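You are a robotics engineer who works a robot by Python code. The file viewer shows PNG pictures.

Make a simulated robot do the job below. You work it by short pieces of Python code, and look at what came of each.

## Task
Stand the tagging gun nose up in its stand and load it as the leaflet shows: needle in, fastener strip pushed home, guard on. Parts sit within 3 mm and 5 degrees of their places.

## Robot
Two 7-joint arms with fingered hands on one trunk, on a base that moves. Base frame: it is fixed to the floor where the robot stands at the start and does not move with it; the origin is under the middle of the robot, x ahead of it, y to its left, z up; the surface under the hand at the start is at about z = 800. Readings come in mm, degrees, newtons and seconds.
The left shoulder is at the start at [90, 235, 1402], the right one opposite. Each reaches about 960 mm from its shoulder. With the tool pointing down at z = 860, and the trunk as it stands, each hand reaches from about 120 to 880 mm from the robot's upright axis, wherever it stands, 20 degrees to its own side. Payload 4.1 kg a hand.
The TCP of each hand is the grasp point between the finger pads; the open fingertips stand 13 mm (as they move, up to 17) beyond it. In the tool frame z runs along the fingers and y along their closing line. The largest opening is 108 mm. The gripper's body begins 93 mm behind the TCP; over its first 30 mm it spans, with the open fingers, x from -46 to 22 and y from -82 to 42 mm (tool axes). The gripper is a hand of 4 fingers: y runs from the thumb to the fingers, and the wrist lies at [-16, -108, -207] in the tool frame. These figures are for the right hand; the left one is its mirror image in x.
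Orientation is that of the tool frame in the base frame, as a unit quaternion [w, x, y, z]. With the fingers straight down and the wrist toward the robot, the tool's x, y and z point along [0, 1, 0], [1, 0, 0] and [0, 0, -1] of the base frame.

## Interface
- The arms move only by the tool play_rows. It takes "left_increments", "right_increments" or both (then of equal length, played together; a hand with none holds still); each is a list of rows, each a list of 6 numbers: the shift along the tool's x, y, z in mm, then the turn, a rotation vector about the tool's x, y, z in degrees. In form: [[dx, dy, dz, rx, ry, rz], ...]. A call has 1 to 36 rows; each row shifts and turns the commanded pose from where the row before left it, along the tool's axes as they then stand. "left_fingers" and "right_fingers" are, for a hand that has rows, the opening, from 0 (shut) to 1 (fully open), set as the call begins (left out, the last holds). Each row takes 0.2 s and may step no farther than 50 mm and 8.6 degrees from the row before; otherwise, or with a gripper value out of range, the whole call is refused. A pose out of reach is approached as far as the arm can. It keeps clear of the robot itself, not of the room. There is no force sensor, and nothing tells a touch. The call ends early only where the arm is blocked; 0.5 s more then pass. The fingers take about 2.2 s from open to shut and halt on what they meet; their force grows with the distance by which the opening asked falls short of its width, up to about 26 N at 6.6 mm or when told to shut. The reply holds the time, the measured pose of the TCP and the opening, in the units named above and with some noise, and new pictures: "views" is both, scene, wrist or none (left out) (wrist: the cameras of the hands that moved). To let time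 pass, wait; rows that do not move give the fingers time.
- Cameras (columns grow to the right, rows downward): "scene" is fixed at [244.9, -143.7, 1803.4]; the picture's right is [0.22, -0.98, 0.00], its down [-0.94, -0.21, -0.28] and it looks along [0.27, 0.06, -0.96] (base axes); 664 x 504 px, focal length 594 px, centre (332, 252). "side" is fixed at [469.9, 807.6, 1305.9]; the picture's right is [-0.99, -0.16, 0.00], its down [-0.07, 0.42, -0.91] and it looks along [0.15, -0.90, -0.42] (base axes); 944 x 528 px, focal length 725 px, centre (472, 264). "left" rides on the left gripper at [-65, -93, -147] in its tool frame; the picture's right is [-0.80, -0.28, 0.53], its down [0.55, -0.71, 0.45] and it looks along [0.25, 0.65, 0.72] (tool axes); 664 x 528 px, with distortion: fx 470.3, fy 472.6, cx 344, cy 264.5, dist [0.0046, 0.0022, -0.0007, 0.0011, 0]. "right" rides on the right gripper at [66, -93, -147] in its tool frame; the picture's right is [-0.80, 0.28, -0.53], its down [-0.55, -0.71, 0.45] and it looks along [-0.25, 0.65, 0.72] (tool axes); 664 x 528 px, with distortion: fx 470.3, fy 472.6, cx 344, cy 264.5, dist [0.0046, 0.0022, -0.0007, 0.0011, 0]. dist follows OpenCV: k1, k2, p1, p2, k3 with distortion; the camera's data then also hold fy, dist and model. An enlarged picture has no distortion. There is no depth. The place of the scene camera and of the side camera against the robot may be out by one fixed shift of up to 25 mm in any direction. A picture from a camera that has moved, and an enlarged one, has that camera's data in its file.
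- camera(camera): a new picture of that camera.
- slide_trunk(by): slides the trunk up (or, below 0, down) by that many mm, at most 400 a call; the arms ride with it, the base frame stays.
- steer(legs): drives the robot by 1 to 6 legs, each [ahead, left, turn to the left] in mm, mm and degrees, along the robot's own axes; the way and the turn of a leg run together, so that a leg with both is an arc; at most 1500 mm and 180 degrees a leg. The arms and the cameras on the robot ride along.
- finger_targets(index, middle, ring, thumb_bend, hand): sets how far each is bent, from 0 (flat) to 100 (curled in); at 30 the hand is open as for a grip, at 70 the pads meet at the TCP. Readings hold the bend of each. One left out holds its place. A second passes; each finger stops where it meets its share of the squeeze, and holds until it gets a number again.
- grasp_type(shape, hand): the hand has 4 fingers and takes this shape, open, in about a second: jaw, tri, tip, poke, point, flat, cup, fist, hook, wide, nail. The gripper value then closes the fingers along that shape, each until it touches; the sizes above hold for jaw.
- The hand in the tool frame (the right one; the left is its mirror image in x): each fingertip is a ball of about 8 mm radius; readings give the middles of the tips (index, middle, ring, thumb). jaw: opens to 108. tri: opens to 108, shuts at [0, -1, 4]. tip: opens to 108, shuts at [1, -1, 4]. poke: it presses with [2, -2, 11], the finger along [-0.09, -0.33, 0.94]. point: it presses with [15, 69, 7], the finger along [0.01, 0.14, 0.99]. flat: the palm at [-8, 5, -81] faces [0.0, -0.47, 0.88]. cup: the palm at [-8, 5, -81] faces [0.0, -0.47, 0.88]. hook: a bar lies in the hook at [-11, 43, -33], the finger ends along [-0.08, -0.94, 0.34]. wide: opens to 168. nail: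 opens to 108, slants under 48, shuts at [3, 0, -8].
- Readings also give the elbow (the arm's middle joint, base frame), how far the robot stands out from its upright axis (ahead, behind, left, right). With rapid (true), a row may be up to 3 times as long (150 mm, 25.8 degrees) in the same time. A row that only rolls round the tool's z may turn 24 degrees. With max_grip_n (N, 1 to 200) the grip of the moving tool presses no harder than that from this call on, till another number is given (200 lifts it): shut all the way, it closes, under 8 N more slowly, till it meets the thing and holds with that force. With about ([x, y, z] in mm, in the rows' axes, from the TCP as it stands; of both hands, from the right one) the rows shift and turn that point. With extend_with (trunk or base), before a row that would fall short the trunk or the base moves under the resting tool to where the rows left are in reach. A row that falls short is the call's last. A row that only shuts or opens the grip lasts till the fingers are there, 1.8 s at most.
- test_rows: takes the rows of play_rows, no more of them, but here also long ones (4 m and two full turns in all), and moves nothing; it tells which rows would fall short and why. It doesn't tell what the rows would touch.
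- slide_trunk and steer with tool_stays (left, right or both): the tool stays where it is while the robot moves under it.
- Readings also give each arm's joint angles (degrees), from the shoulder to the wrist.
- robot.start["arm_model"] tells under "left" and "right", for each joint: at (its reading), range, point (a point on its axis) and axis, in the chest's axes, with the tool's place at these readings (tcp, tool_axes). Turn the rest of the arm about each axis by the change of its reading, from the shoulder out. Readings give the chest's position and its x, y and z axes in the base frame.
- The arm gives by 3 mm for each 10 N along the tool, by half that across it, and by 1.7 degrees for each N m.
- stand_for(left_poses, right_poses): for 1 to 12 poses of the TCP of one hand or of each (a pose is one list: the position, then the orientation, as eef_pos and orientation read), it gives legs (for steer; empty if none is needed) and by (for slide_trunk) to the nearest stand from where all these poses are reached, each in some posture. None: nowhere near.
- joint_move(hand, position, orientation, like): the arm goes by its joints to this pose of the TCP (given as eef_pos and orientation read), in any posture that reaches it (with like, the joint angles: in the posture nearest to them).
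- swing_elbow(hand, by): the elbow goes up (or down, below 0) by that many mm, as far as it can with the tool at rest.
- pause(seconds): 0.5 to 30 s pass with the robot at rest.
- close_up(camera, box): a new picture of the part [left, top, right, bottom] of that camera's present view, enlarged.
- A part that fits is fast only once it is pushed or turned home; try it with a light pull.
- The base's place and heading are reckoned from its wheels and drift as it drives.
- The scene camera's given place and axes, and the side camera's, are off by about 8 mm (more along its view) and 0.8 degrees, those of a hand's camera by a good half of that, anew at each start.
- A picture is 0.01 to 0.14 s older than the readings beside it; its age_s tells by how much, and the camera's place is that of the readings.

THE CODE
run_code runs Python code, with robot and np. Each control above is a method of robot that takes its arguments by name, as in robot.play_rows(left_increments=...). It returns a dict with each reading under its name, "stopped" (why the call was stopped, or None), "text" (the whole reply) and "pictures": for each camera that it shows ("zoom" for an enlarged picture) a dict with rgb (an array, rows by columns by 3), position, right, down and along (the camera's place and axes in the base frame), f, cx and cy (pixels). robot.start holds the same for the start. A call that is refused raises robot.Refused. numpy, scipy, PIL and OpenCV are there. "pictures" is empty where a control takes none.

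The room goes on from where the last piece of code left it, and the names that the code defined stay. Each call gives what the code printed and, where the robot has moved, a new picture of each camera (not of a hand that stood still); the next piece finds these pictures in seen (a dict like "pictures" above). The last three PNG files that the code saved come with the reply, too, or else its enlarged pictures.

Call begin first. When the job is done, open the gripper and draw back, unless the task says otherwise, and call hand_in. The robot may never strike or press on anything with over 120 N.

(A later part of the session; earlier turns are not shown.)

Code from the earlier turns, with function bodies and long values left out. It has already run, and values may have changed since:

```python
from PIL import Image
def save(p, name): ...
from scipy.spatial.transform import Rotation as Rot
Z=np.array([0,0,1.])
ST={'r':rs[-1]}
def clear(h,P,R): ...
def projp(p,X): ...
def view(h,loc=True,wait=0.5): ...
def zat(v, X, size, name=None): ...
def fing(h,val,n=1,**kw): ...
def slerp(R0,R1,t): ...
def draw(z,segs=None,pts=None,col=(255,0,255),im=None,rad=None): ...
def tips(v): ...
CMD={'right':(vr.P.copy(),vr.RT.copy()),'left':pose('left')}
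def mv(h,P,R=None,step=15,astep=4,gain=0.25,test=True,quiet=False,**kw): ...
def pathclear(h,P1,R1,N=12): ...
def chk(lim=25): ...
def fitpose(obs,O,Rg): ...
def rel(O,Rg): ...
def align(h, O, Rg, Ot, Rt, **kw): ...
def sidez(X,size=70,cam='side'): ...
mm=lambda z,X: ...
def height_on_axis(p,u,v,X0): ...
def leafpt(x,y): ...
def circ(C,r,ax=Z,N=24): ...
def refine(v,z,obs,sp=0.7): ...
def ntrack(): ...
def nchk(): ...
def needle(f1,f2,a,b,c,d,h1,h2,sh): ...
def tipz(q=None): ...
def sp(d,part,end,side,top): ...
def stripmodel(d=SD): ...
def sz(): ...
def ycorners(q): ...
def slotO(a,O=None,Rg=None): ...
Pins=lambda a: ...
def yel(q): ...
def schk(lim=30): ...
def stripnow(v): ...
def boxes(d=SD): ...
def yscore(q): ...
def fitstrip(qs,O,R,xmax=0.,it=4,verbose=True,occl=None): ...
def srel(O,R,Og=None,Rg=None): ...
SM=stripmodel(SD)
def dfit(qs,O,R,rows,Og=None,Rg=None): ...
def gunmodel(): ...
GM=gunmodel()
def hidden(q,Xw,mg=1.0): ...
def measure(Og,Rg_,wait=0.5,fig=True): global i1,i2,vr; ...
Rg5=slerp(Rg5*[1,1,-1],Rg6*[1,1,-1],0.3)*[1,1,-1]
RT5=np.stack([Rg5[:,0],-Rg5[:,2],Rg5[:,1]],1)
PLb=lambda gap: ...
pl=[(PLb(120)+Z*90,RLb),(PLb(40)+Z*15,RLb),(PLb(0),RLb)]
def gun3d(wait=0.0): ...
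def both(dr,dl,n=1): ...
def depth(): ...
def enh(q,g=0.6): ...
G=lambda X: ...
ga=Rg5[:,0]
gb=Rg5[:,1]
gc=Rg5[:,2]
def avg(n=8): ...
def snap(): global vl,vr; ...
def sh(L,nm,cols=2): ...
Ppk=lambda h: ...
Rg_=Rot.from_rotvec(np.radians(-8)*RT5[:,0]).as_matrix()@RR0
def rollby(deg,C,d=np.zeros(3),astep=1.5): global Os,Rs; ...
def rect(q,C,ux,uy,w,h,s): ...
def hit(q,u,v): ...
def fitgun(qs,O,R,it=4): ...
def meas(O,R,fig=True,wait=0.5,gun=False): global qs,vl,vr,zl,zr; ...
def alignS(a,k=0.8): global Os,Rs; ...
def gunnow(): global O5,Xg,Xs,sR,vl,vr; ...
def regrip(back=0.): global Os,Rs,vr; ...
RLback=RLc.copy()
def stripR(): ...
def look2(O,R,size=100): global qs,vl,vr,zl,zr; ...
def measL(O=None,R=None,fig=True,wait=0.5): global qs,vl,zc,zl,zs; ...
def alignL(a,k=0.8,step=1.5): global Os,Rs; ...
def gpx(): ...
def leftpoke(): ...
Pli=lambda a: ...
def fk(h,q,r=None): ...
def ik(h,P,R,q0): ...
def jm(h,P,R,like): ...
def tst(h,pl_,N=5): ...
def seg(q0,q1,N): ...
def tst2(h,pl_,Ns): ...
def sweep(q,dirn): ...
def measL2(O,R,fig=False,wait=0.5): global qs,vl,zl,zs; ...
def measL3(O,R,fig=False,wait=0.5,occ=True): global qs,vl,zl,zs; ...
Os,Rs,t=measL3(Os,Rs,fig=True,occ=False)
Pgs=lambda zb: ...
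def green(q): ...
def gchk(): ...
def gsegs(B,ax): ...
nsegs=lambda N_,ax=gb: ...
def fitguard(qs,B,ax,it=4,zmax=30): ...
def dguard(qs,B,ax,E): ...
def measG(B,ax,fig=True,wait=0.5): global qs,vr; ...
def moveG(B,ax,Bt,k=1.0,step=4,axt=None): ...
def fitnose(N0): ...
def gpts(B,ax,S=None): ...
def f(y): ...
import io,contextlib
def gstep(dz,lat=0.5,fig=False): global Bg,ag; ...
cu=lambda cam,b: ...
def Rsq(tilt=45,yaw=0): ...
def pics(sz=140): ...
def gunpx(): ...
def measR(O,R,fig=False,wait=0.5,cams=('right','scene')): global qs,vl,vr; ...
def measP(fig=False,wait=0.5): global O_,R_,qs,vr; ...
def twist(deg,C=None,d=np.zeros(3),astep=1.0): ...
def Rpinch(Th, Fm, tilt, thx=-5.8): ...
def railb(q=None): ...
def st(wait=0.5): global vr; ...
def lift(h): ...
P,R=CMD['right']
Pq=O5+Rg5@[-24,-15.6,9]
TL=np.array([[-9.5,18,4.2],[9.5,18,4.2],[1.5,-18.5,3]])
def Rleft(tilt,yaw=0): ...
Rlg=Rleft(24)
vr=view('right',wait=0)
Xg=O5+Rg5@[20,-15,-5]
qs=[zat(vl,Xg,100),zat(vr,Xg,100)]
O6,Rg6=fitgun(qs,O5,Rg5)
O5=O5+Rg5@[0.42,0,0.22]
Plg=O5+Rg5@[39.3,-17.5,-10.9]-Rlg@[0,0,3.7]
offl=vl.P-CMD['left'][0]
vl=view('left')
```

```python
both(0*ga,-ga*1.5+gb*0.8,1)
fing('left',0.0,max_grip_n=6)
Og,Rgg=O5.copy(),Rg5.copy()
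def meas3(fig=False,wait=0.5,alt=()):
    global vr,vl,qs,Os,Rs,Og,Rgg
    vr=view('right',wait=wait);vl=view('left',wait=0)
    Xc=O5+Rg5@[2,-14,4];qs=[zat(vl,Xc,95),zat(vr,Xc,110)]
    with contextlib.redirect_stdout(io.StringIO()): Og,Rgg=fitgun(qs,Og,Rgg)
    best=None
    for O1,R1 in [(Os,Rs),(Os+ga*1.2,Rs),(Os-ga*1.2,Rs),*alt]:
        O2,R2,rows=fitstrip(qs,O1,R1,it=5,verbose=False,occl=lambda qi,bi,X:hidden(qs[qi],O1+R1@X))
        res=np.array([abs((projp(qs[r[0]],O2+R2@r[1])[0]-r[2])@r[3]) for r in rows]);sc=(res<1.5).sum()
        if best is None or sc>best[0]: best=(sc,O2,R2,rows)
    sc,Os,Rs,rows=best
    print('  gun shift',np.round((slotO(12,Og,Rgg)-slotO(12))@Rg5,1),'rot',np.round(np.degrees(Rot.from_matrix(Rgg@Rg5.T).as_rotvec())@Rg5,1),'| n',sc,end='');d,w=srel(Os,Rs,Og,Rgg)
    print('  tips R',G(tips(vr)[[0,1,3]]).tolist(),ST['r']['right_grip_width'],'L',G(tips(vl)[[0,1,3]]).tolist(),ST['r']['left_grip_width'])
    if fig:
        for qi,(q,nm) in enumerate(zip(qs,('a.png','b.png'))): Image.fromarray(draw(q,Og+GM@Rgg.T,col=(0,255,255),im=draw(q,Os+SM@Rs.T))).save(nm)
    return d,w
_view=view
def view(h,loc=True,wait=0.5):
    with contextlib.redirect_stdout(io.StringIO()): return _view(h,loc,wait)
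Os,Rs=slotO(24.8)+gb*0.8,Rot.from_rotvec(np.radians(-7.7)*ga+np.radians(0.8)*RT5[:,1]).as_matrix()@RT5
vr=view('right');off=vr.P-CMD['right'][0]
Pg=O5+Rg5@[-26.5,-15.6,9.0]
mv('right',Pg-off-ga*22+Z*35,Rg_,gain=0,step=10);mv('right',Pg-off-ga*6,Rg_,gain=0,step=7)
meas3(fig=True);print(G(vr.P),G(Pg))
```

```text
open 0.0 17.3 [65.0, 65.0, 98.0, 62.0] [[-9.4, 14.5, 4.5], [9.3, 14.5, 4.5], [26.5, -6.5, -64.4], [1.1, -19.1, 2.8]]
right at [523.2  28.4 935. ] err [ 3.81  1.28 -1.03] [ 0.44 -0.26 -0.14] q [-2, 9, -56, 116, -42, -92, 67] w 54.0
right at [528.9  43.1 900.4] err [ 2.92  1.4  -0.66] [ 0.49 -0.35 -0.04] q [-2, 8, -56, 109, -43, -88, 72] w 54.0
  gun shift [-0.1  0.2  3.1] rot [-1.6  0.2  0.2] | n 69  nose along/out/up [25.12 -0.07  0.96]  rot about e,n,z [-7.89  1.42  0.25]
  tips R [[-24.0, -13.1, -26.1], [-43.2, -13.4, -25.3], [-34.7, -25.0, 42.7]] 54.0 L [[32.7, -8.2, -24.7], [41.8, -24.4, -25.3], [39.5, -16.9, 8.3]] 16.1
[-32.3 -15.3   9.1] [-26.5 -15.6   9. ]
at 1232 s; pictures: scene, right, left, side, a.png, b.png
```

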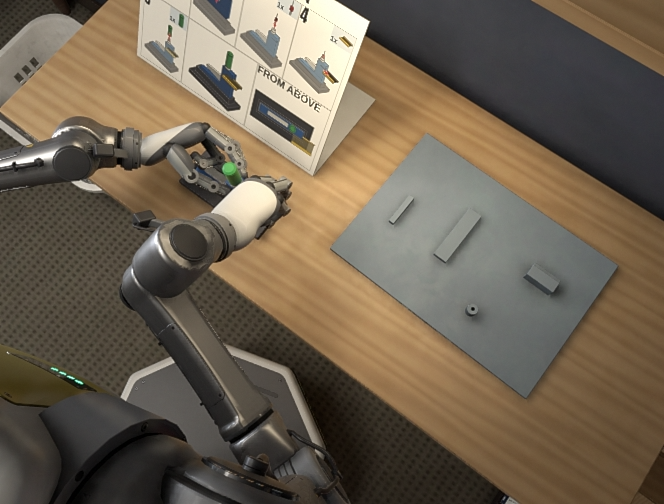

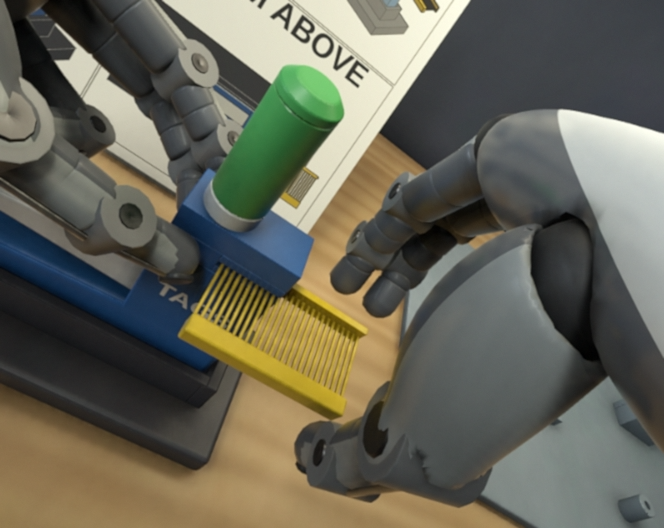

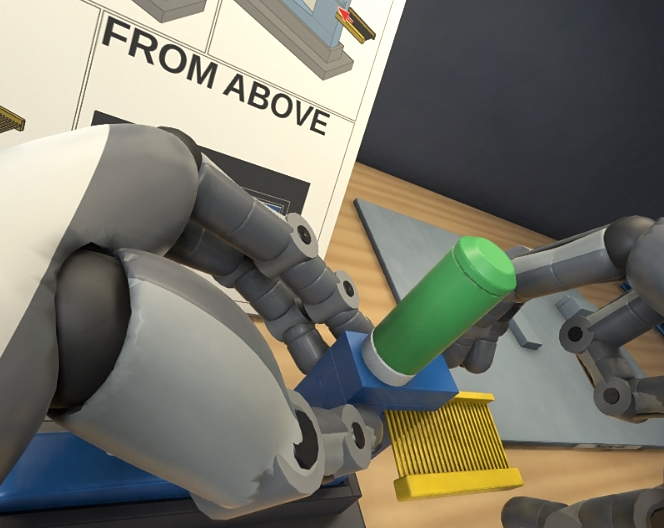

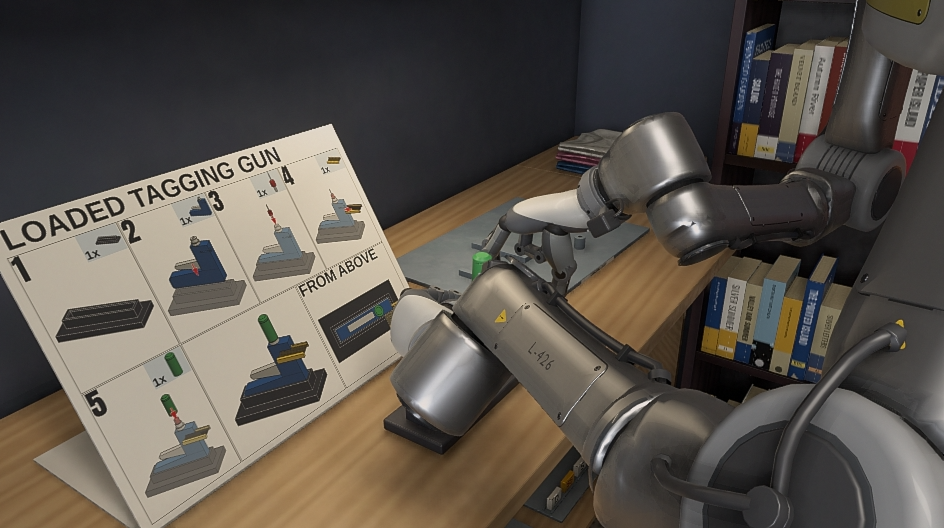

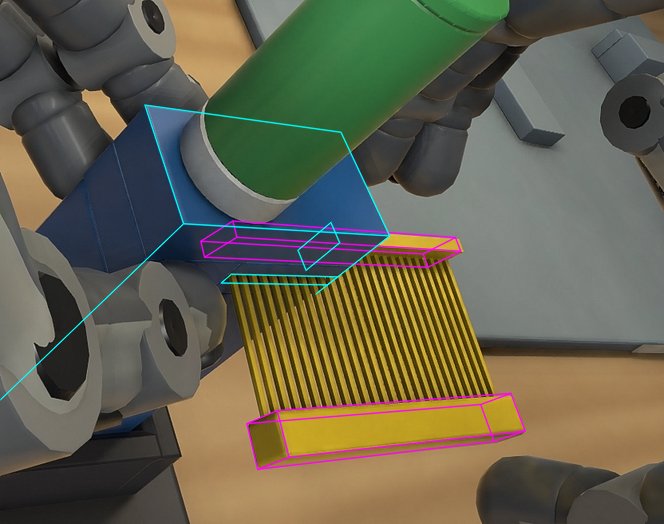

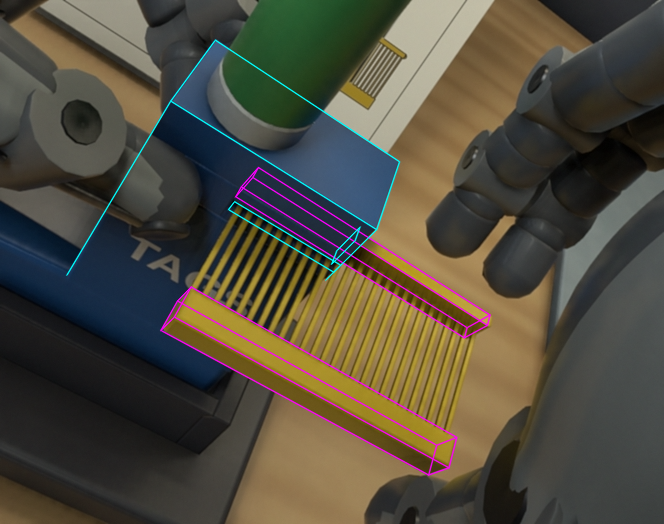

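```python
both(0*ga,-gc*3.0,3);Og=Og-gc*2.7;Os=Os-gc*2.7;Rgg=Rg5.copy()
fing('left',0.0,max_grip_n=14);fing('left',0.0,max_grip_n=200)
meas3(wait=1.0)
d=(slotO(12,Og,Rgg)-slotO(12))@Rg5
if abs(d[2])>0.6:
    both(0*ga,-gc*d[2],2);Og=Og-gc*d[2];Os=Os-gc*d[2];meas3()
Pg=Og+Rgg@[-24.0,-15.6,8.3]
both(Pg-vr.P,0*ga,3);fing('right',0.41,max_grip_n=6)
meas3(fig=True)
```

```text
open 0.0 16.2 [65.0, 66.0, 100.0, 62.0] [[-9.7, 13.9, 5.6], [8.8, 14.5, 3.8], [27.1, -4.6, -69.7], [1.2, -18.8, 2.8]]
open 0.0 13.7 [65.0, 66.0, 100.0, 62.0] [[-9.9, 13.9, 5.3], [8.8, 14.5, 3.8], [26.7, -5.1, -70.7], [1.0, -17.8, 3.0]]
  gun shift [-0.   0.3 -0.1] rot [0.7 0.  0.2] | n 84  nose along/out/up [24.9   0.14  0.7 ]  rot about e,n,z [-7.59  0.98 -0.05]
  tips R [[-24.0, -13.1, -26.2], [-43.2, -13.4, -25.4], [-34.6, -25.0, 42.7]] 54.0 L [[32.2, -8.2, -26.7], [41.5, -24.9, -28.3], [38.9, -17.3, 4.0]] 13.1
open 0.41 44.6 [54.0, 54.0, 95.0, 52.0] [[9.8, 29.6, 3.9], [-9.4, 30.4, 4.8], [-27.2, -8.0, -59.8], [-2.0, -30.8, 3.6]]
  gun shift [ 0.1  0.1 -0.2] rot [-0.  0.  0.] | n 85  nose along/out/up [24.54  0.06  0.78]  rot about e,n,z [-7.76  1.05 -0.05]
  tips R [[-15.1, -14.3, -21.0], [-34.6, -14.1, -21.8], [-25.5, -22.4, 38.4]] 45.4 L [[32.5, -8.2, -26.7], [42.1, -25.7, -26.1], [39.2, -17.3, 3.9]] 12.6
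at 1238 s; pictures: scene, right, left, side, a.png, b.png
```

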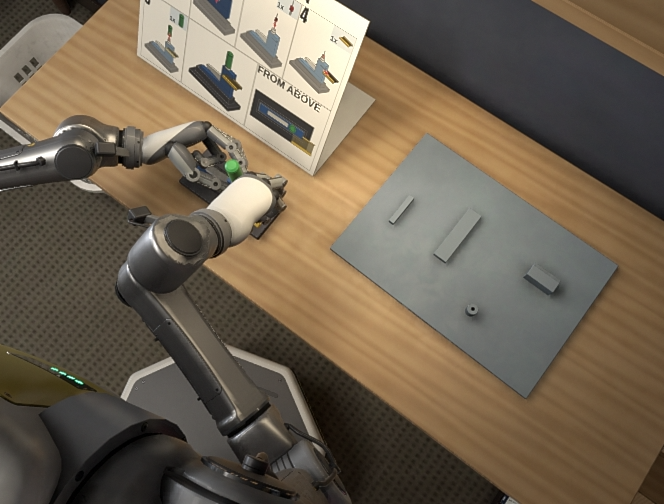

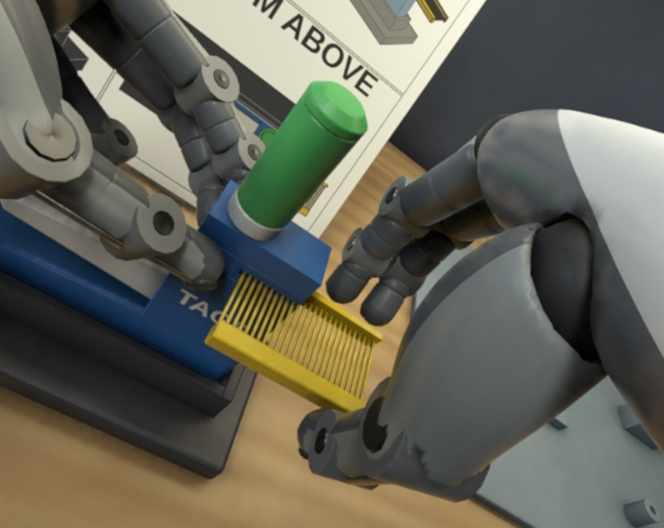

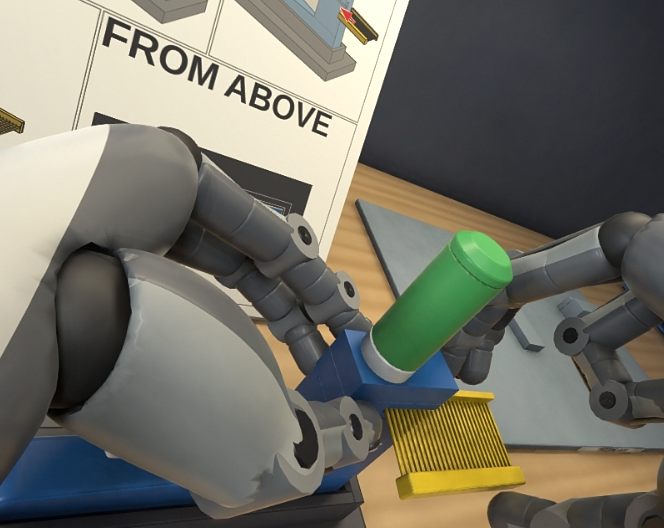

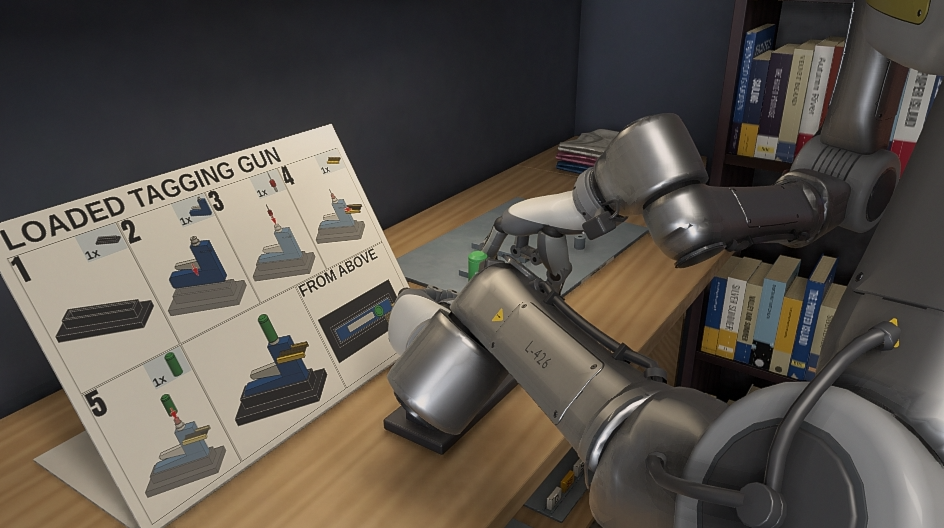

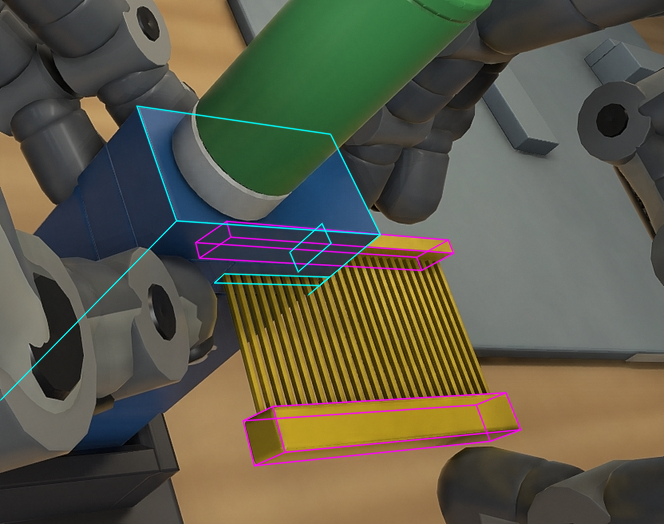

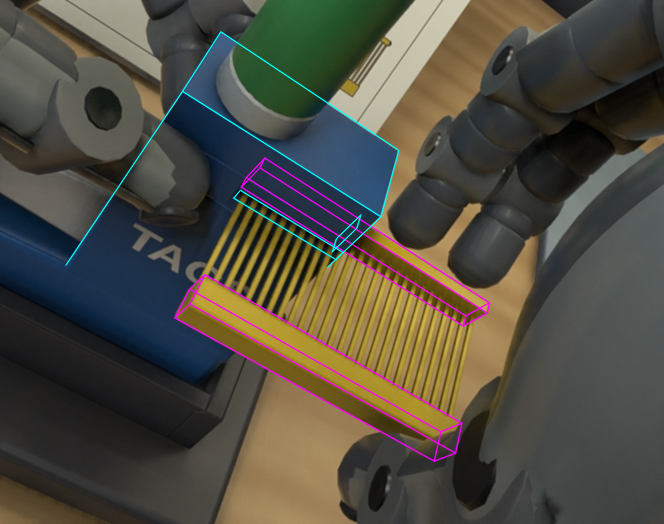

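```python
fing('right',0.0,max_grip_n=6)
d,w=meas3(wait=1.0)
def alignR(a,k=0.8,step=1.5,rot=True):
    global Os,Rs
    Rn_=np.stack([Rgg[:,0],-Rgg[:,2],Rgg[:,1]],1)
    Rt=Rot.from_rotvec(Rot.from_matrix(Rn_@Rs.T).as_rotvec()*k).as_matrix()@Rs
    dd=(slotO(a,Og,Rgg)-Os)@Rgg;dd[1:]*=k;Ot=Os+Rgg@dd
    off=vr.P-CMD['right'][0]
    align('right',Os-off,Rs,Ot-off,Rt,test=False,step=step,astep=1.0,quiet=True);Os,Rs=Ot,Rt
alignR(24.0,1.0);d,w=meas3()
fing('right',0.0,max_grip_n=14);d,w=meas3()
alignR(24.3,0.7);fing('right',0.0,max_grip_n=200);d,w=meas3(fig=True,wait=1.0)
```

```text
open 0.0 35.6 [60.0, 59.0, 95.0, 55.0] [[9.1, 21.2, 4.0], [-8.2, 21.3, 3.5], [-27.2, -8.0, -59.8], [-2.1, -29.2, 3.0]]
  gun shift [ 0.1  0.1 -0.2] rot [ 0.6 -0.1  0.1] | n 75  nose along/out/up [24.47  0.37  0.92]  rot about e,n,z [-6.37  1.8  -0.99]
  tips R [[-15.8, -14.9, -13.7], [-34.3, -14.8, -13.0], [-24.2, -22.0, 34.7]] 32.5 L [[32.8, -9.6, -27.2], [40.6, -25.6, -27.3], [38.7, -16.8, 4.2]] 13.4
  gun shift [0.3 0.3 0.5] rot [ 0.3  0.1 -0. ] | n 76  nose along/out/up [24.06  0.61 -0.77]  rot about e,n,z [-1.4  -0.54 -0.68]
  tips R [[-15.8, -15.8, -14.2], [-35.3, -14.9, -13.2], [-25.9, -17.2, 36.3]] 32.3 L [[33.0, -7.0, -27.1], [41.7, -25.2, -25.8], [39.1, -17.7, 5.5]] 12.2
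open 0.0 30.5 [61.0, 61.0, 100.0, 55.0] [[10.2, 19.6, 5.6], [-8.8, 21.4, 3.6], [-26.8, -3.8, -70.7], [-2.2, -27.7, 3.1]]
  gun shift [ 0.4  0.4 -0.2] rot [ 1.2  0.2 -0.1] | n 67  nose along/out/up [24.47  0.14 -1.15]  rot about e,n,z [-1.09 -0.65 -0.38]
  tips R [[-14.8, -17.5, -13.1], [-33.7, -14.5, -14.2], [-25.8, -17.7, 34.6]] 30.0 L [[34.4, -9.9, -28.0], [41.3, -24.5, -26.2], [39.0, -16.5, 3.6]] 13.1
open 0.0 26.4 [61.0, 61.0, 100.0, 55.0] [[8.9, 19.9, 4.7], [-8.3, 19.4, 3.5], [-26.8, -3.8, -70.7], [-2.0, -27.5, 2.5]]
  gun shift [ 0.2  0.3 -0.4] rot [ 1.1 -0.1  0.1] | n 69  nose along/out/up [24.12 -0.16 -0.39]  rot about e,n,z [-0.23  0.33 -0.08]
  tips R [[-14.4, -16.5, -12.7], [-34.4, -14.9, -12.4], [-26.1, -16.1, 34.7]] 24.2 L [[33.5, -9.4, -28.0], [41.3, -24.5, -26.2], [39.0, -16.5, 3.7]] 13.0
at 1246 s; pictures: scene, right, side, a.png, b.png
```

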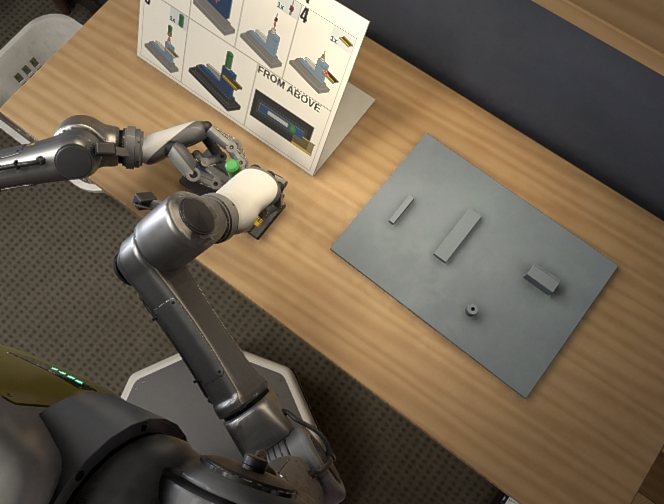

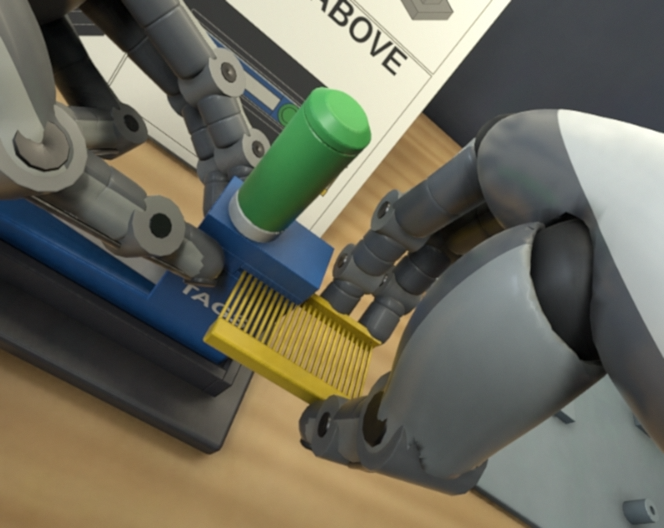

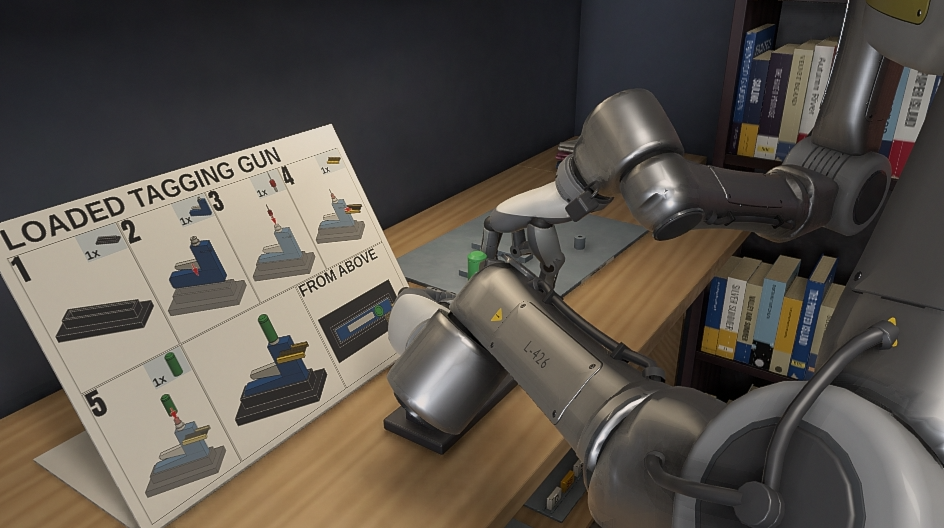

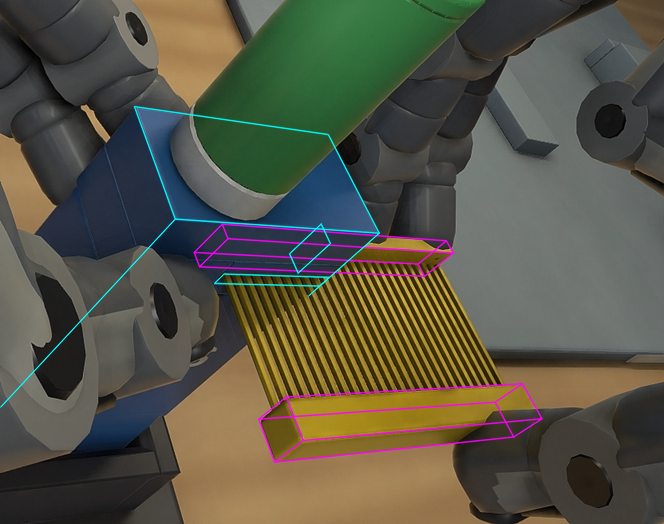

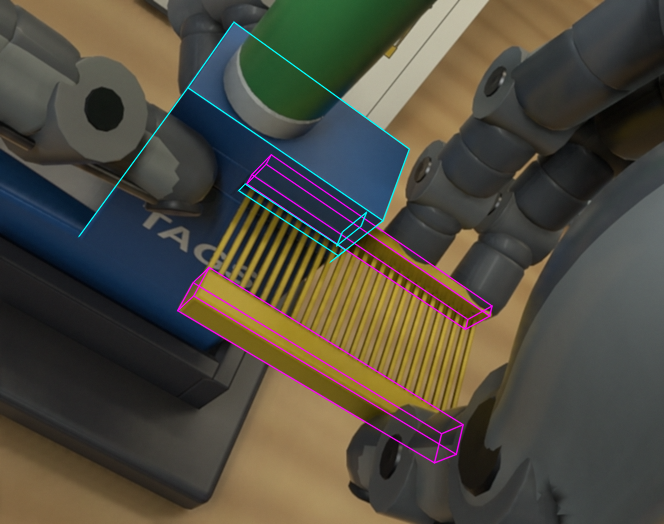

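```python
def err6(N=5):
    out={h:[] for h in('right','left')}
    for i in range(N):
        r=robot.pause(seconds=0.5);ST['r']=r
        for h in out:
            q_=r[h+'_orientation'];Rm=Rot.from_quat([*q_[1:],q_[0]]).as_matrix();P,R=CMD[h]
            out[h].append(np.r_[R.T@(np.array(r[h+'_eef_pos'])-P),np.degrees(Rot.from_matrix(R.T@Rm).as_rotvec())])
    return {h:np.mean(v,0) for h,v in out.items()}
E0=err6(6);C0={h:(CMD[h][0].copy(),CMD[h][1].copy()) for h in CMD}
d,w=meas3(wait=0);V0={'right':(vr.P-CMD['right'][0],vr.RT.copy()),'left':(vl.P-CMD['left'][0],vl.RT.copy())}
def give(fig=False):
    E=err6(4);d,w=meas3(wait=0,fig=fig)
    for h,v in(('right',vr),('left',vl)):
        print('  ',h,'cmd moved',np.round((CMD[h][0]-C0[h][0])@Rg5,1),'give(tool)',np.round((E[h]-E0[h])[:3],1),'rot',np.round((E[h]-E0[h])[3:],2),'| cam give',np.round(CMD[h][1].T@(v.P-CMD[h][0]-V0[h][0]),1))
    return E,d,w
for k in range(3):
    both(ga*1.6,-ga*1.4,2);print('step',k);E,d,w=give(fig=(k==2))
    if G(tips(vr)[0])[0]-((Og-O5)@Rg5)[0]>-9.5: break
```

```text
gun shift [0.  0.3 0. ] rot [0.6 0.  0.1] | n 67  nose along/out/up [24.74 -0.21 -0.28]  rot about e,n,z [0.31 0.42 0.31]
  tips R [[-16.0, -17.0, -12.6], [-34.6, -15.3, -12.9], [-26.1, -16.1, 34.7]] 24.2 L [[33.3, -8.7, -26.4], [40.6, -24.6, -26.8], [38.7, -16.9, 4.2]] 12.3
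step 0
  gun shift [-0.1  0.  -0.2] rot [ 0.3 -0.1  0.1] | n 63  nose along/out/up [24.57  0.07 -0.46]  rot about e,n,z [ 0.18 -0.5  -1.07]
  tips R [[-15.0, -16.2, -11.8], [-35.1, -14.3, -12.3], [-25.2, -16.0, 35.3]] 24.7 L [[33.1, -8.9, -26.6], [40.3, -24.7, -27.0], [38.5, -17.5, 4.4]] 12.3
   right cmd moved [ 1.6 -0.   0. ] give(tool) [-4.4 -1.7 -0.4] rot [-0.09 -0.07  0.21] | cam give [-0.8 -0.7 -0.1]
   left cmd moved [-1.4 -0.  -0. ] give(tool) [ 0.4  0.6 -1.8] rot [-0.02  0.    0.01] | cam give [ 0.6  0.2 -1. ]
step 1
  gun shift [ 0.3  0.4 -0.6] rot [0.2 0.  0.1] | n 66  nose along/out/up [24.71 -0.08 -0.39]  rot about e,n,z [-0.01  0.21 -0.68]
  tips R [[-14.8, -15.7, -12.0], [-32.7, -15.4, -13.0], [-25.3, -17.5, 35.7]] 25.0 L [[33.4, -8.5, -26.8], [40.7, -24.3, -27.2], [39.0, -17.3, 4.9]] 12.4
   right cmd moved [ 3.2 -0.   0. ] give(tool) [-3.9 -1.  -0.8] rot [-0.03 -0.17  0.25] | cam give [-2.2  0.2  0.5]
   left cmd moved [-2.8 -0.  -0. ] give(tool) [ 0.7  0.8 -3.5] rot [0.02 0.15 0.01] | cam give [ 0.9  0.4 -2.7]
step 2
  gun shift [ 0.5  0.5 -0.7] rot [ 0.8 -0.   0.3] | n 66  nose along/out/up [24.72 -0.01 -0.35]  rot about e,n,z [-0.47  0.28 -1.16]
  tips R [[-13.9, -15.8, -12.4], [-32.3, -15.2, -11.6], [-24.3, -17.0, 35.7]] 24.9 L [[33.4, -8.4, -27.0], [40.7, -24.2, -27.4], [38.2, -17.2, 3.0]] 12.5
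   right cmd moved [ 4.8 -0.   0. ] give(tool) [-4.6 -1.2 -0.1] rot [ 0.07 -0.1   0.25] | cam give [-2.8  0.1  0.2]
   left cmd moved [-4.2 -0.  -0. ] give(tool) [ 1.3  0.9 -4.7] rot [-0.11  0.24 -0.05] | cam give [ 1.4  0.5 -4. ]
at 1258 s; pictures: scene, side, a.png, b.png
```

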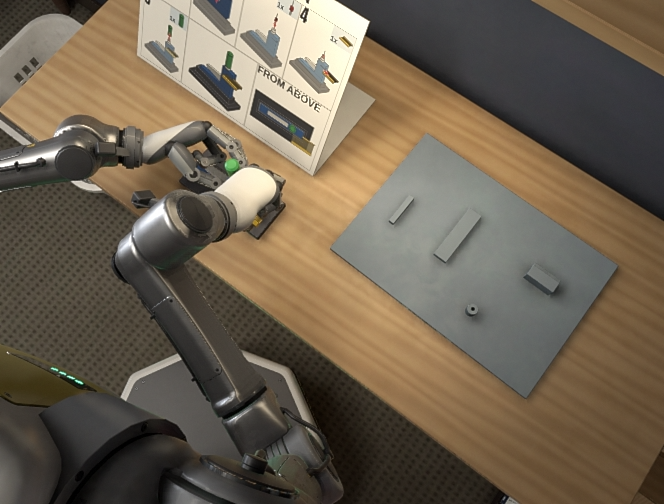

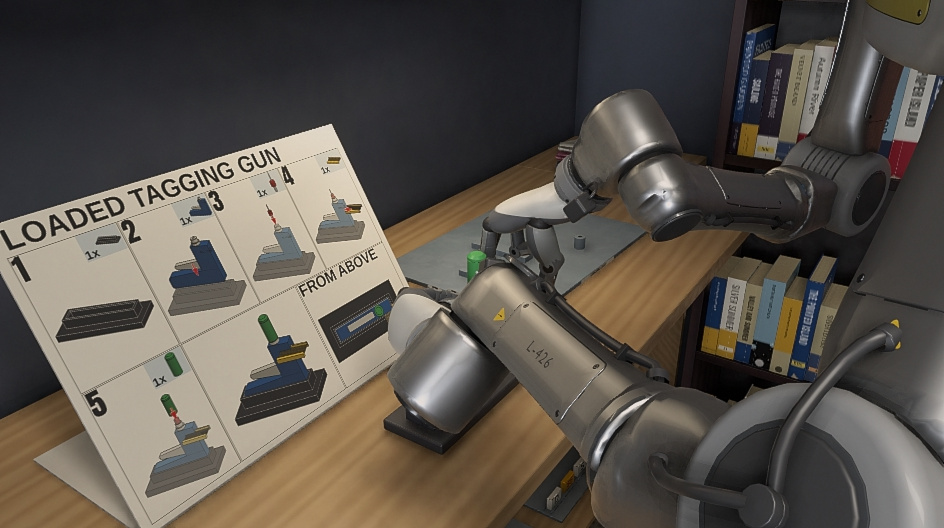

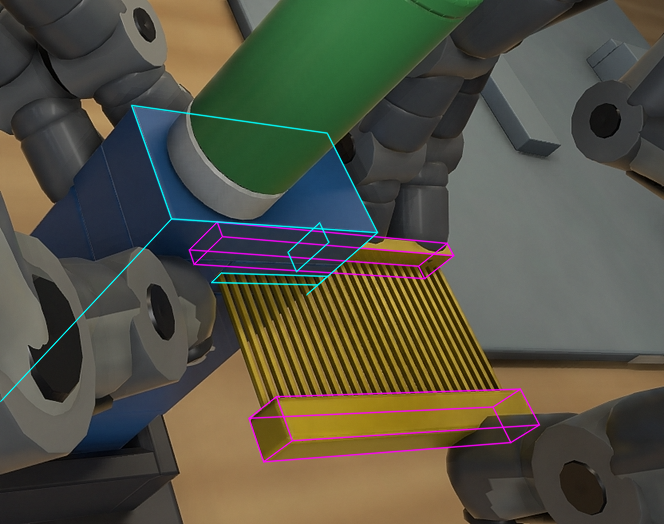

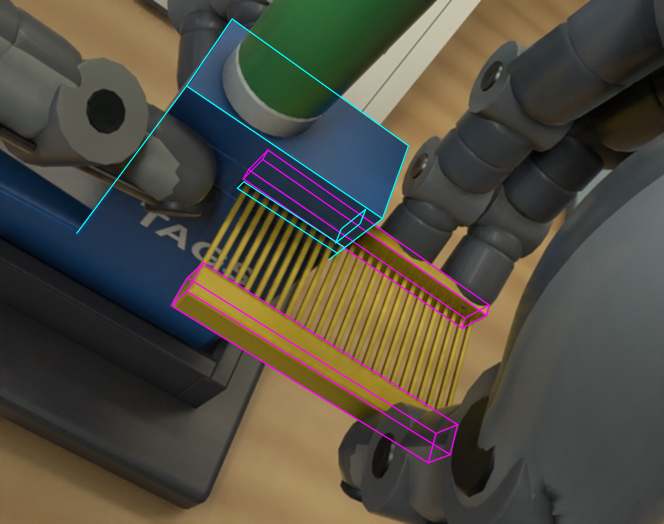

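```python
for k in range(3):
    both(ga*1.6,-ga*2.0-gb*0.35,2);print('step',k);E,d,w=give(fig=True)
    sh_=(Og-O5)@Rg5
    if G(tips(vr)[0])[0]-sh_[0]>-9.5 or np.abs((slotO(12,Og,Rgg)-slotO(12))@Rg5).max()>2.5 or np.abs(w).max()>3.5: print('stop');break
```

```text
step 0
  gun shift [ 0.4  0.2 -0.7] rot [ 1.6 -0.2  0. ] | n 64  nose along/out/up [24.71  0.16 -0.22]  rot about e,n,z [-1.26  0.16 -1.32]
  tips R [[-13.3, -17.0, -11.3], [-32.4, -15.4, -11.5], [-24.2, -17.3, 35.8]] 25.0 L [[32.7, -8.1, -27.2], [41.9, -26.6, -27.3], [38.6, -16.3, 3.4]] 13.2
   right cmd moved [ 6.4 -0.   0. ] give(tool) [-6.2 -1.2  0.2] rot [ 0.09 -0.2   0.41] | cam give [-4.4  0.1  0.5]
   left cmd moved [-6.2 -0.4 -0. ] give(tool) [ 1.1  1.5 -4.6] rot [-0.02  0.3   0.1 ] | cam give [ 1.4  0.8 -5.5]
step 1
  gun shift [ 0.6  0.4 -0.7] rot [ 1.7 -0.3  0. ] | n 69  nose along/out/up [24.76  0.24 -0.22]  rot about e,n,z [-1.39  0.3  -1.45]
  tips R [[-12.8, -17.1, -11.3], [-31.8, -15.4, -11.5], [-23.6, -17.3, 35.8]] 25.0 L [[32.5, -8.1, -27.2], [41.7, -26.6, -27.4], [38.4, -16.2, 3.3]] 12.9
   right cmd moved [ 8. -0.  0.] give(tool) [-7.4 -1.2  0.3] rot [ 0.1  -0.37  0.56] | cam give [-5.4  0.1  0.5]
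   left cmd moved [-8.2 -0.7 -0. ] give(tool) [ 1.5  1.6 -6.4] rot [-0.11  0.35  0.22] | cam give [ 1.8  0.8 -7.3]
step 2
  gun shift [ 0.4  0.2 -1. ] rot [ 1.  -0.2  0. ] | n 64  nose along/out/up [24.76  0.56 -0.15]  rot about e,n,z [-1.09  0.41 -2.63]
  tips R [[-13.2, -16.7, -12.3], [-30.8, -15.9, -11.4], [-22.6, -17.8, 35.6]] 25.3 L [[32.8, -8.9, -29.2], [41.8, -25.9, -28.4], [37.3, -17.5, 4.2]] 13.9
   right cmd moved [ 9.6 -0.   0. ] give(tool) [-8.  -2.  -0.2] rot [ 0.07 -0.52  0.56] | cam give [-6.   0.2  1.1]
   left cmd moved [-10.2  -1.1  -0. ] give(tool) [ 3.4  0.5 -9.7] rot [-0.11  0.35  0.22] | cam give [ 2.2  1.4 -8.6]
at 1267 s; pictures: scene, side, a.png, b.png
```

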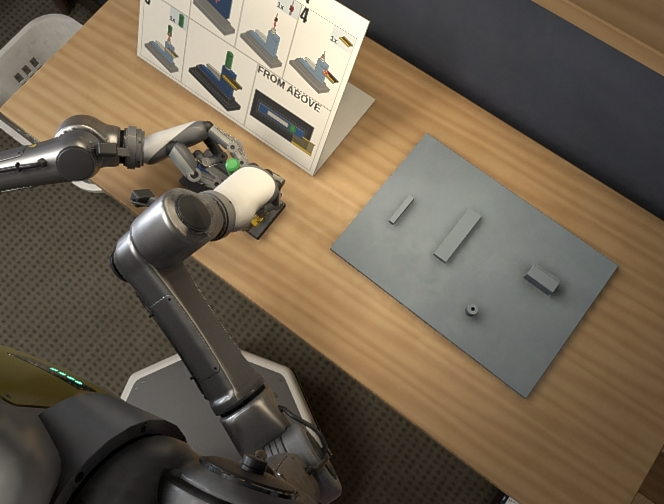

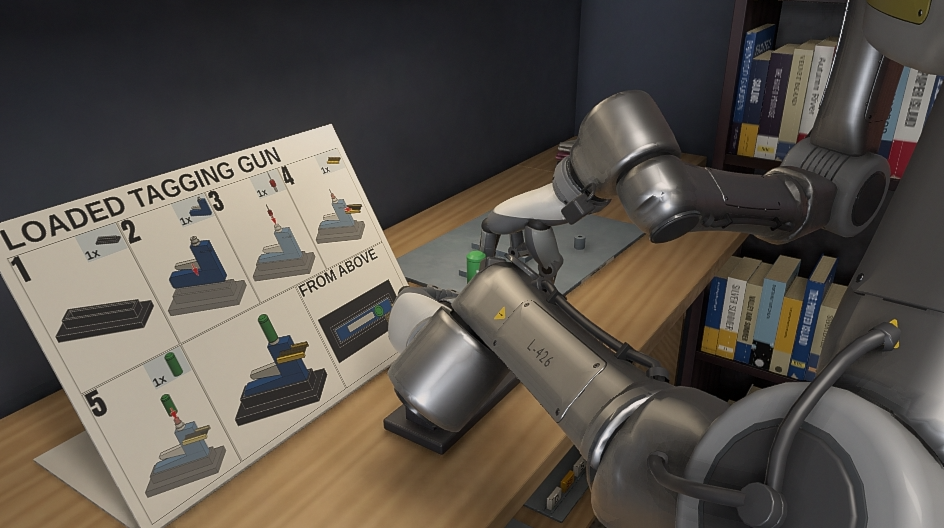

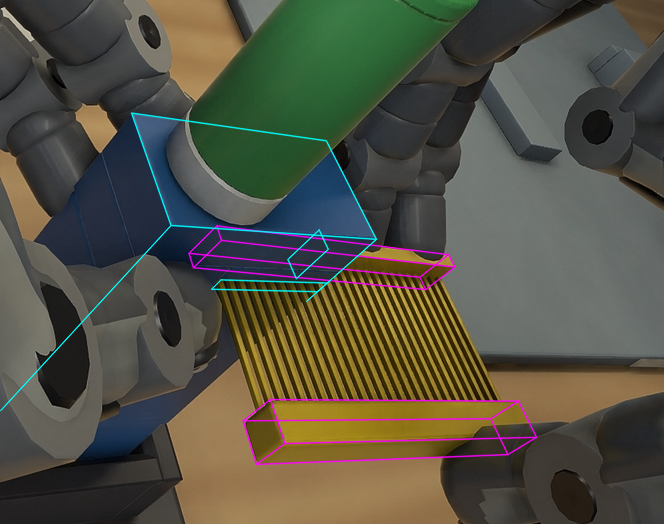

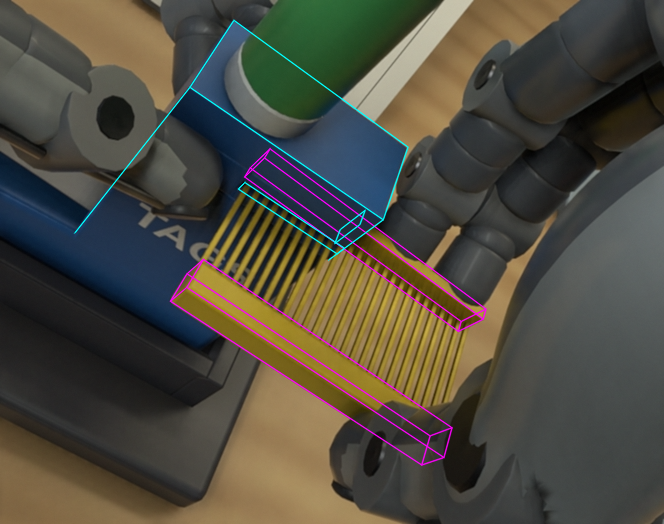

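```python
both(ga*1.0,-ga*2.2-gb*0.35,2);E,d,w=give()
dR=(CMD['right'][0]-C0['right'][0]);dL=(CMD['left'][0]-C0['left'][0])
both(-dR*0.78,-dL*0.93,6);E,d,w=give()
fing('right',0.0,max_grip_n=5);fing('right',0.45)
d,w=meas3(fig=True,wait=1.0,alt=[(slotO(24.7,Og,Rgg)+gb*0.8,Rot.from_rotvec(np.radians(-7.7)*ga+np.radians(0.8)*RT5[:,1]).as_matrix()@RT5)])
```

```text
gun shift [ 0.3  0.2 -0.6] rot [ 1.2 -0.5 -0. ] | n 69  nose along/out/up [24.75  0.63 -0.18]  rot about e,n,z [-1.4   0.32 -2.54]
  tips R [[-13.0, -16.6, -11.9], [-30.6, -15.8, -11.0], [-22.3, -17.7, 36.1]] 25.3 L [[32.1, -8.9, -27.6], [41.5, -25.9, -27.4], [36.7, -17.6, 4.2]] 14.3
   right cmd moved [10.6 -0.   0. ] give(tool) [-8.8 -2.3 -0.1] rot [ 0.13 -0.62  0.55] | cam give [-6.7 -0.2  1. ]
   left cmd moved [-12.4  -1.4  -0. ] give(tool) [  3.2   1.7 -10.9] rot [-0.03  0.4   0.17] | cam give [  2.6   1.4 -10.2]
  gun shift [0.5 0.2 0.4] rot [ 1.  -0.5  0.2] | n 64  nose along/out/up [24.58  0.45 -0.36]  rot about e,n,z [-1.31  0.24 -0.67]
  tips R [[-14.8, -16.4, -11.6], [-32.5, -15.9, -11.7], [-24.7, -17.6, 35.8]] 25.3 L [[32.6, -7.8, -27.3], [41.0, -26.6, -26.7], [38.3, -17.3, 5.3]] 13.5
   right cmd moved [ 2.3 -0.   0. ] give(tool) [-3.  -0.6  0.7] rot [-0.06  0.1   0.  ] | cam give [-0.6  0.   0.6]
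   left cmd moved [-0.9 -0.1  0. ] give(tool) [-0.1  0.1 -1. ] rot [0.06 0.07 0.26] | cam give [-0.6  0.4 -0.7]
open 0.0 28.5 [61.0, 61.0, 100.0, 55.0] [[8.7, 19.2, 4.5], [-10.0, 19.2, 3.8], [-26.8, -3.8, -70.7], [-2.7, -28.4, 3.1]]
open 0.45 46.6 [52.0, 52.0, 95.0, 53.0] [[9.5, 31.2, 5.1], [-10.3, 32.2, 5.1], [-27.1, -8.5, -60.4], [-3.4, -31.6, 2.9]]
  gun shift [0.1 0.1 0.2] rot [ 1.4 -0.1 -0. ] | n 87  nose along/out/up [24.6   0.12  0.91]  rot about e,n,z [-9.    1.01  0.16]
  tips R [[-13.1, -16.7, -24.2], [-32.9, -15.9, -24.8], [-24.9, -17.2, 38.9]] 46.6 L [[32.1, -7.8, -27.5], [42.7, -26.5, -26.2], [37.8, -17.3, 5.1]] 14.2
at 1277 s; pictures: scene, right, side, a.png, b.png
```

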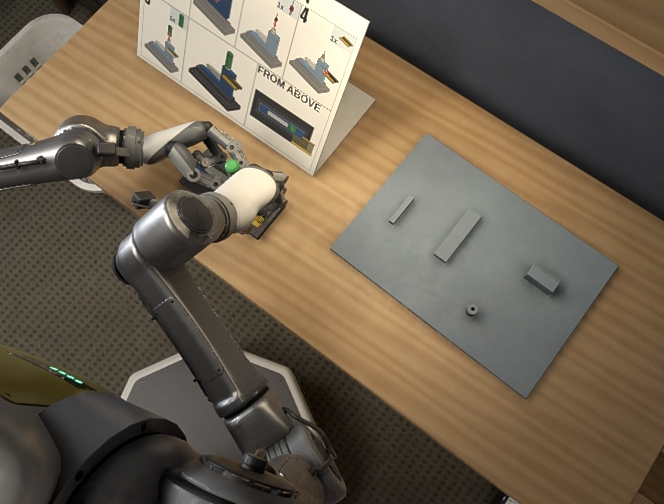

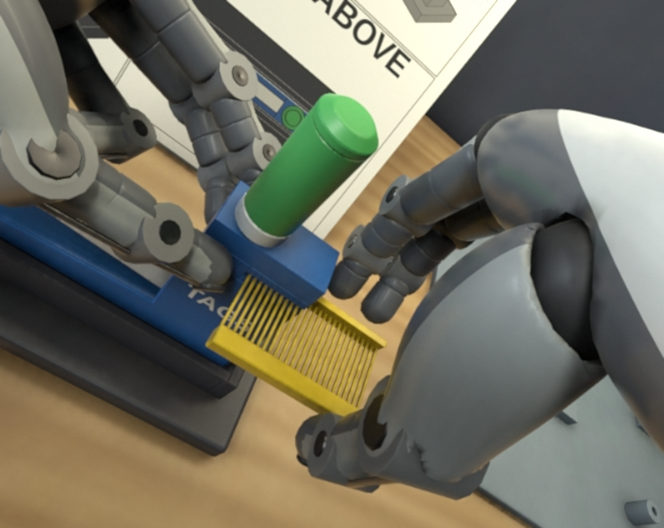

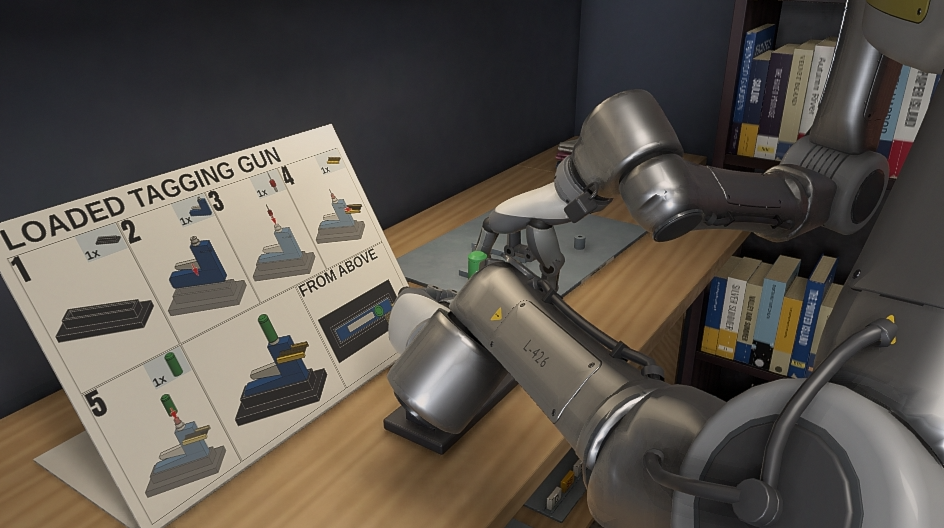

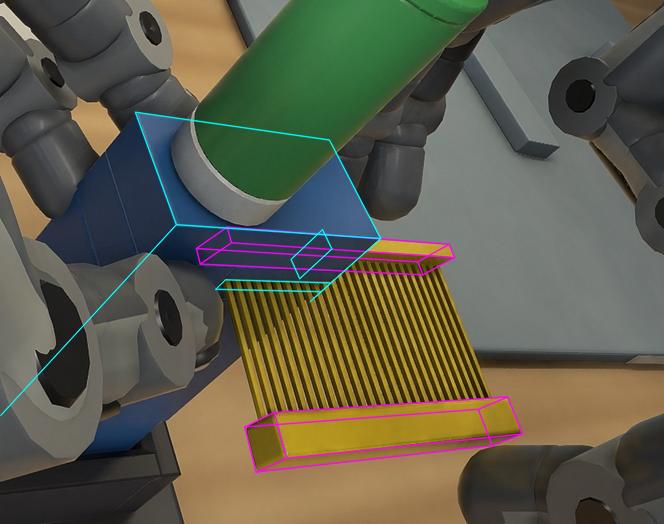

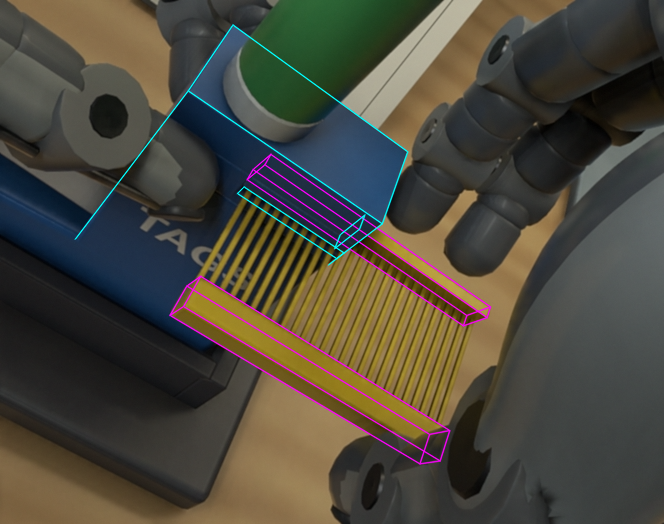

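```python
P,R=CMD['right']
mv('right',P-ga*22,gain=0,step=5);mv('right',P-ga*55+Z*55,gain=0,step=10)
fing('left',0.0,max_grip_n=5);fing('left',0.36)
d,w=meas3(wait=1.0)
P,R=CMD['left']
mv('left',P-R[:,2]*35,gain=0,step=5)
d,w=meas3(fig=True,wait=1.0)
```

```text
right at [526.3  31.6 902.6] err [ 3.87  1.94 -1.66] [ 0.45 -0.15 -0.17] q [-1, 8, -53, 112, -34, -92, 64] w 46.6
right at [512.2   0.1 958. ] err [ 3.36  0.51 -1.19] [ 0.45 -0.15 -0.17] q [-1, 9, -51, 124, -33, -100, 58] w 46.6
open 0.0 14.6 [66.0, 67.0, 100.0, 62.0] [[-8.8, 13.5, 4.8], [9.1, 13.5, 4.1], [26.7, -5.1, -70.7], [0.9, -19.4, 3.8]]
open 0.36 37.8 [56.0, 56.0, 95.0, 57.0] [[-8.1, 27.4, 4.2], [9.7, 26.5, 4.0], [26.9, -7.2, -59.9], [1.5, -27.8, 2.3]]
  gun shift [-0.5 -0.  -0.1] rot [ 1.  -0.   0.2] | n 102  nose along/out/up [24.94 -0.13  1.08]  rot about e,n,z [-8.91  1.11 -0.03]
  tips R [[-69.5, 38.1, -24.6], [-89.3, 38.9, -25.2], [-81.4, 37.7, 38.5]] 46.6 L [[33.4, -9.0, -41.7], [40.8, -25.2, -40.8], [38.8, -17.0, 13.5]] 37.9
left at [593.2 129.9 915. ] err [-0.12  1.01  0.42] [-0.18  0.14  0.19] q [14, 41, -49, 106, 87, -19, 21] w 37.9
  gun shift [-0.8  0.3 -0.1] rot [ 0.7 -0.5  1.1] | n 87  nose along/out/up [25.26 -0.17  0.89]  rot about e,n,z [-8.72  1.95  0.45]
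  tips R [[-69.4, 38.1, -24.6], [-89.2, 38.9, -25.2], [-81.3, 37.7, 38.5]] 46.6 L [[65.5, 5.0, -41.1], [72.8, -11.3, -40.2], [70.9, -3.1, 14.1]] 37.9
at 1286 s; pictures: scene, right, left, side, a.png, b.png
```

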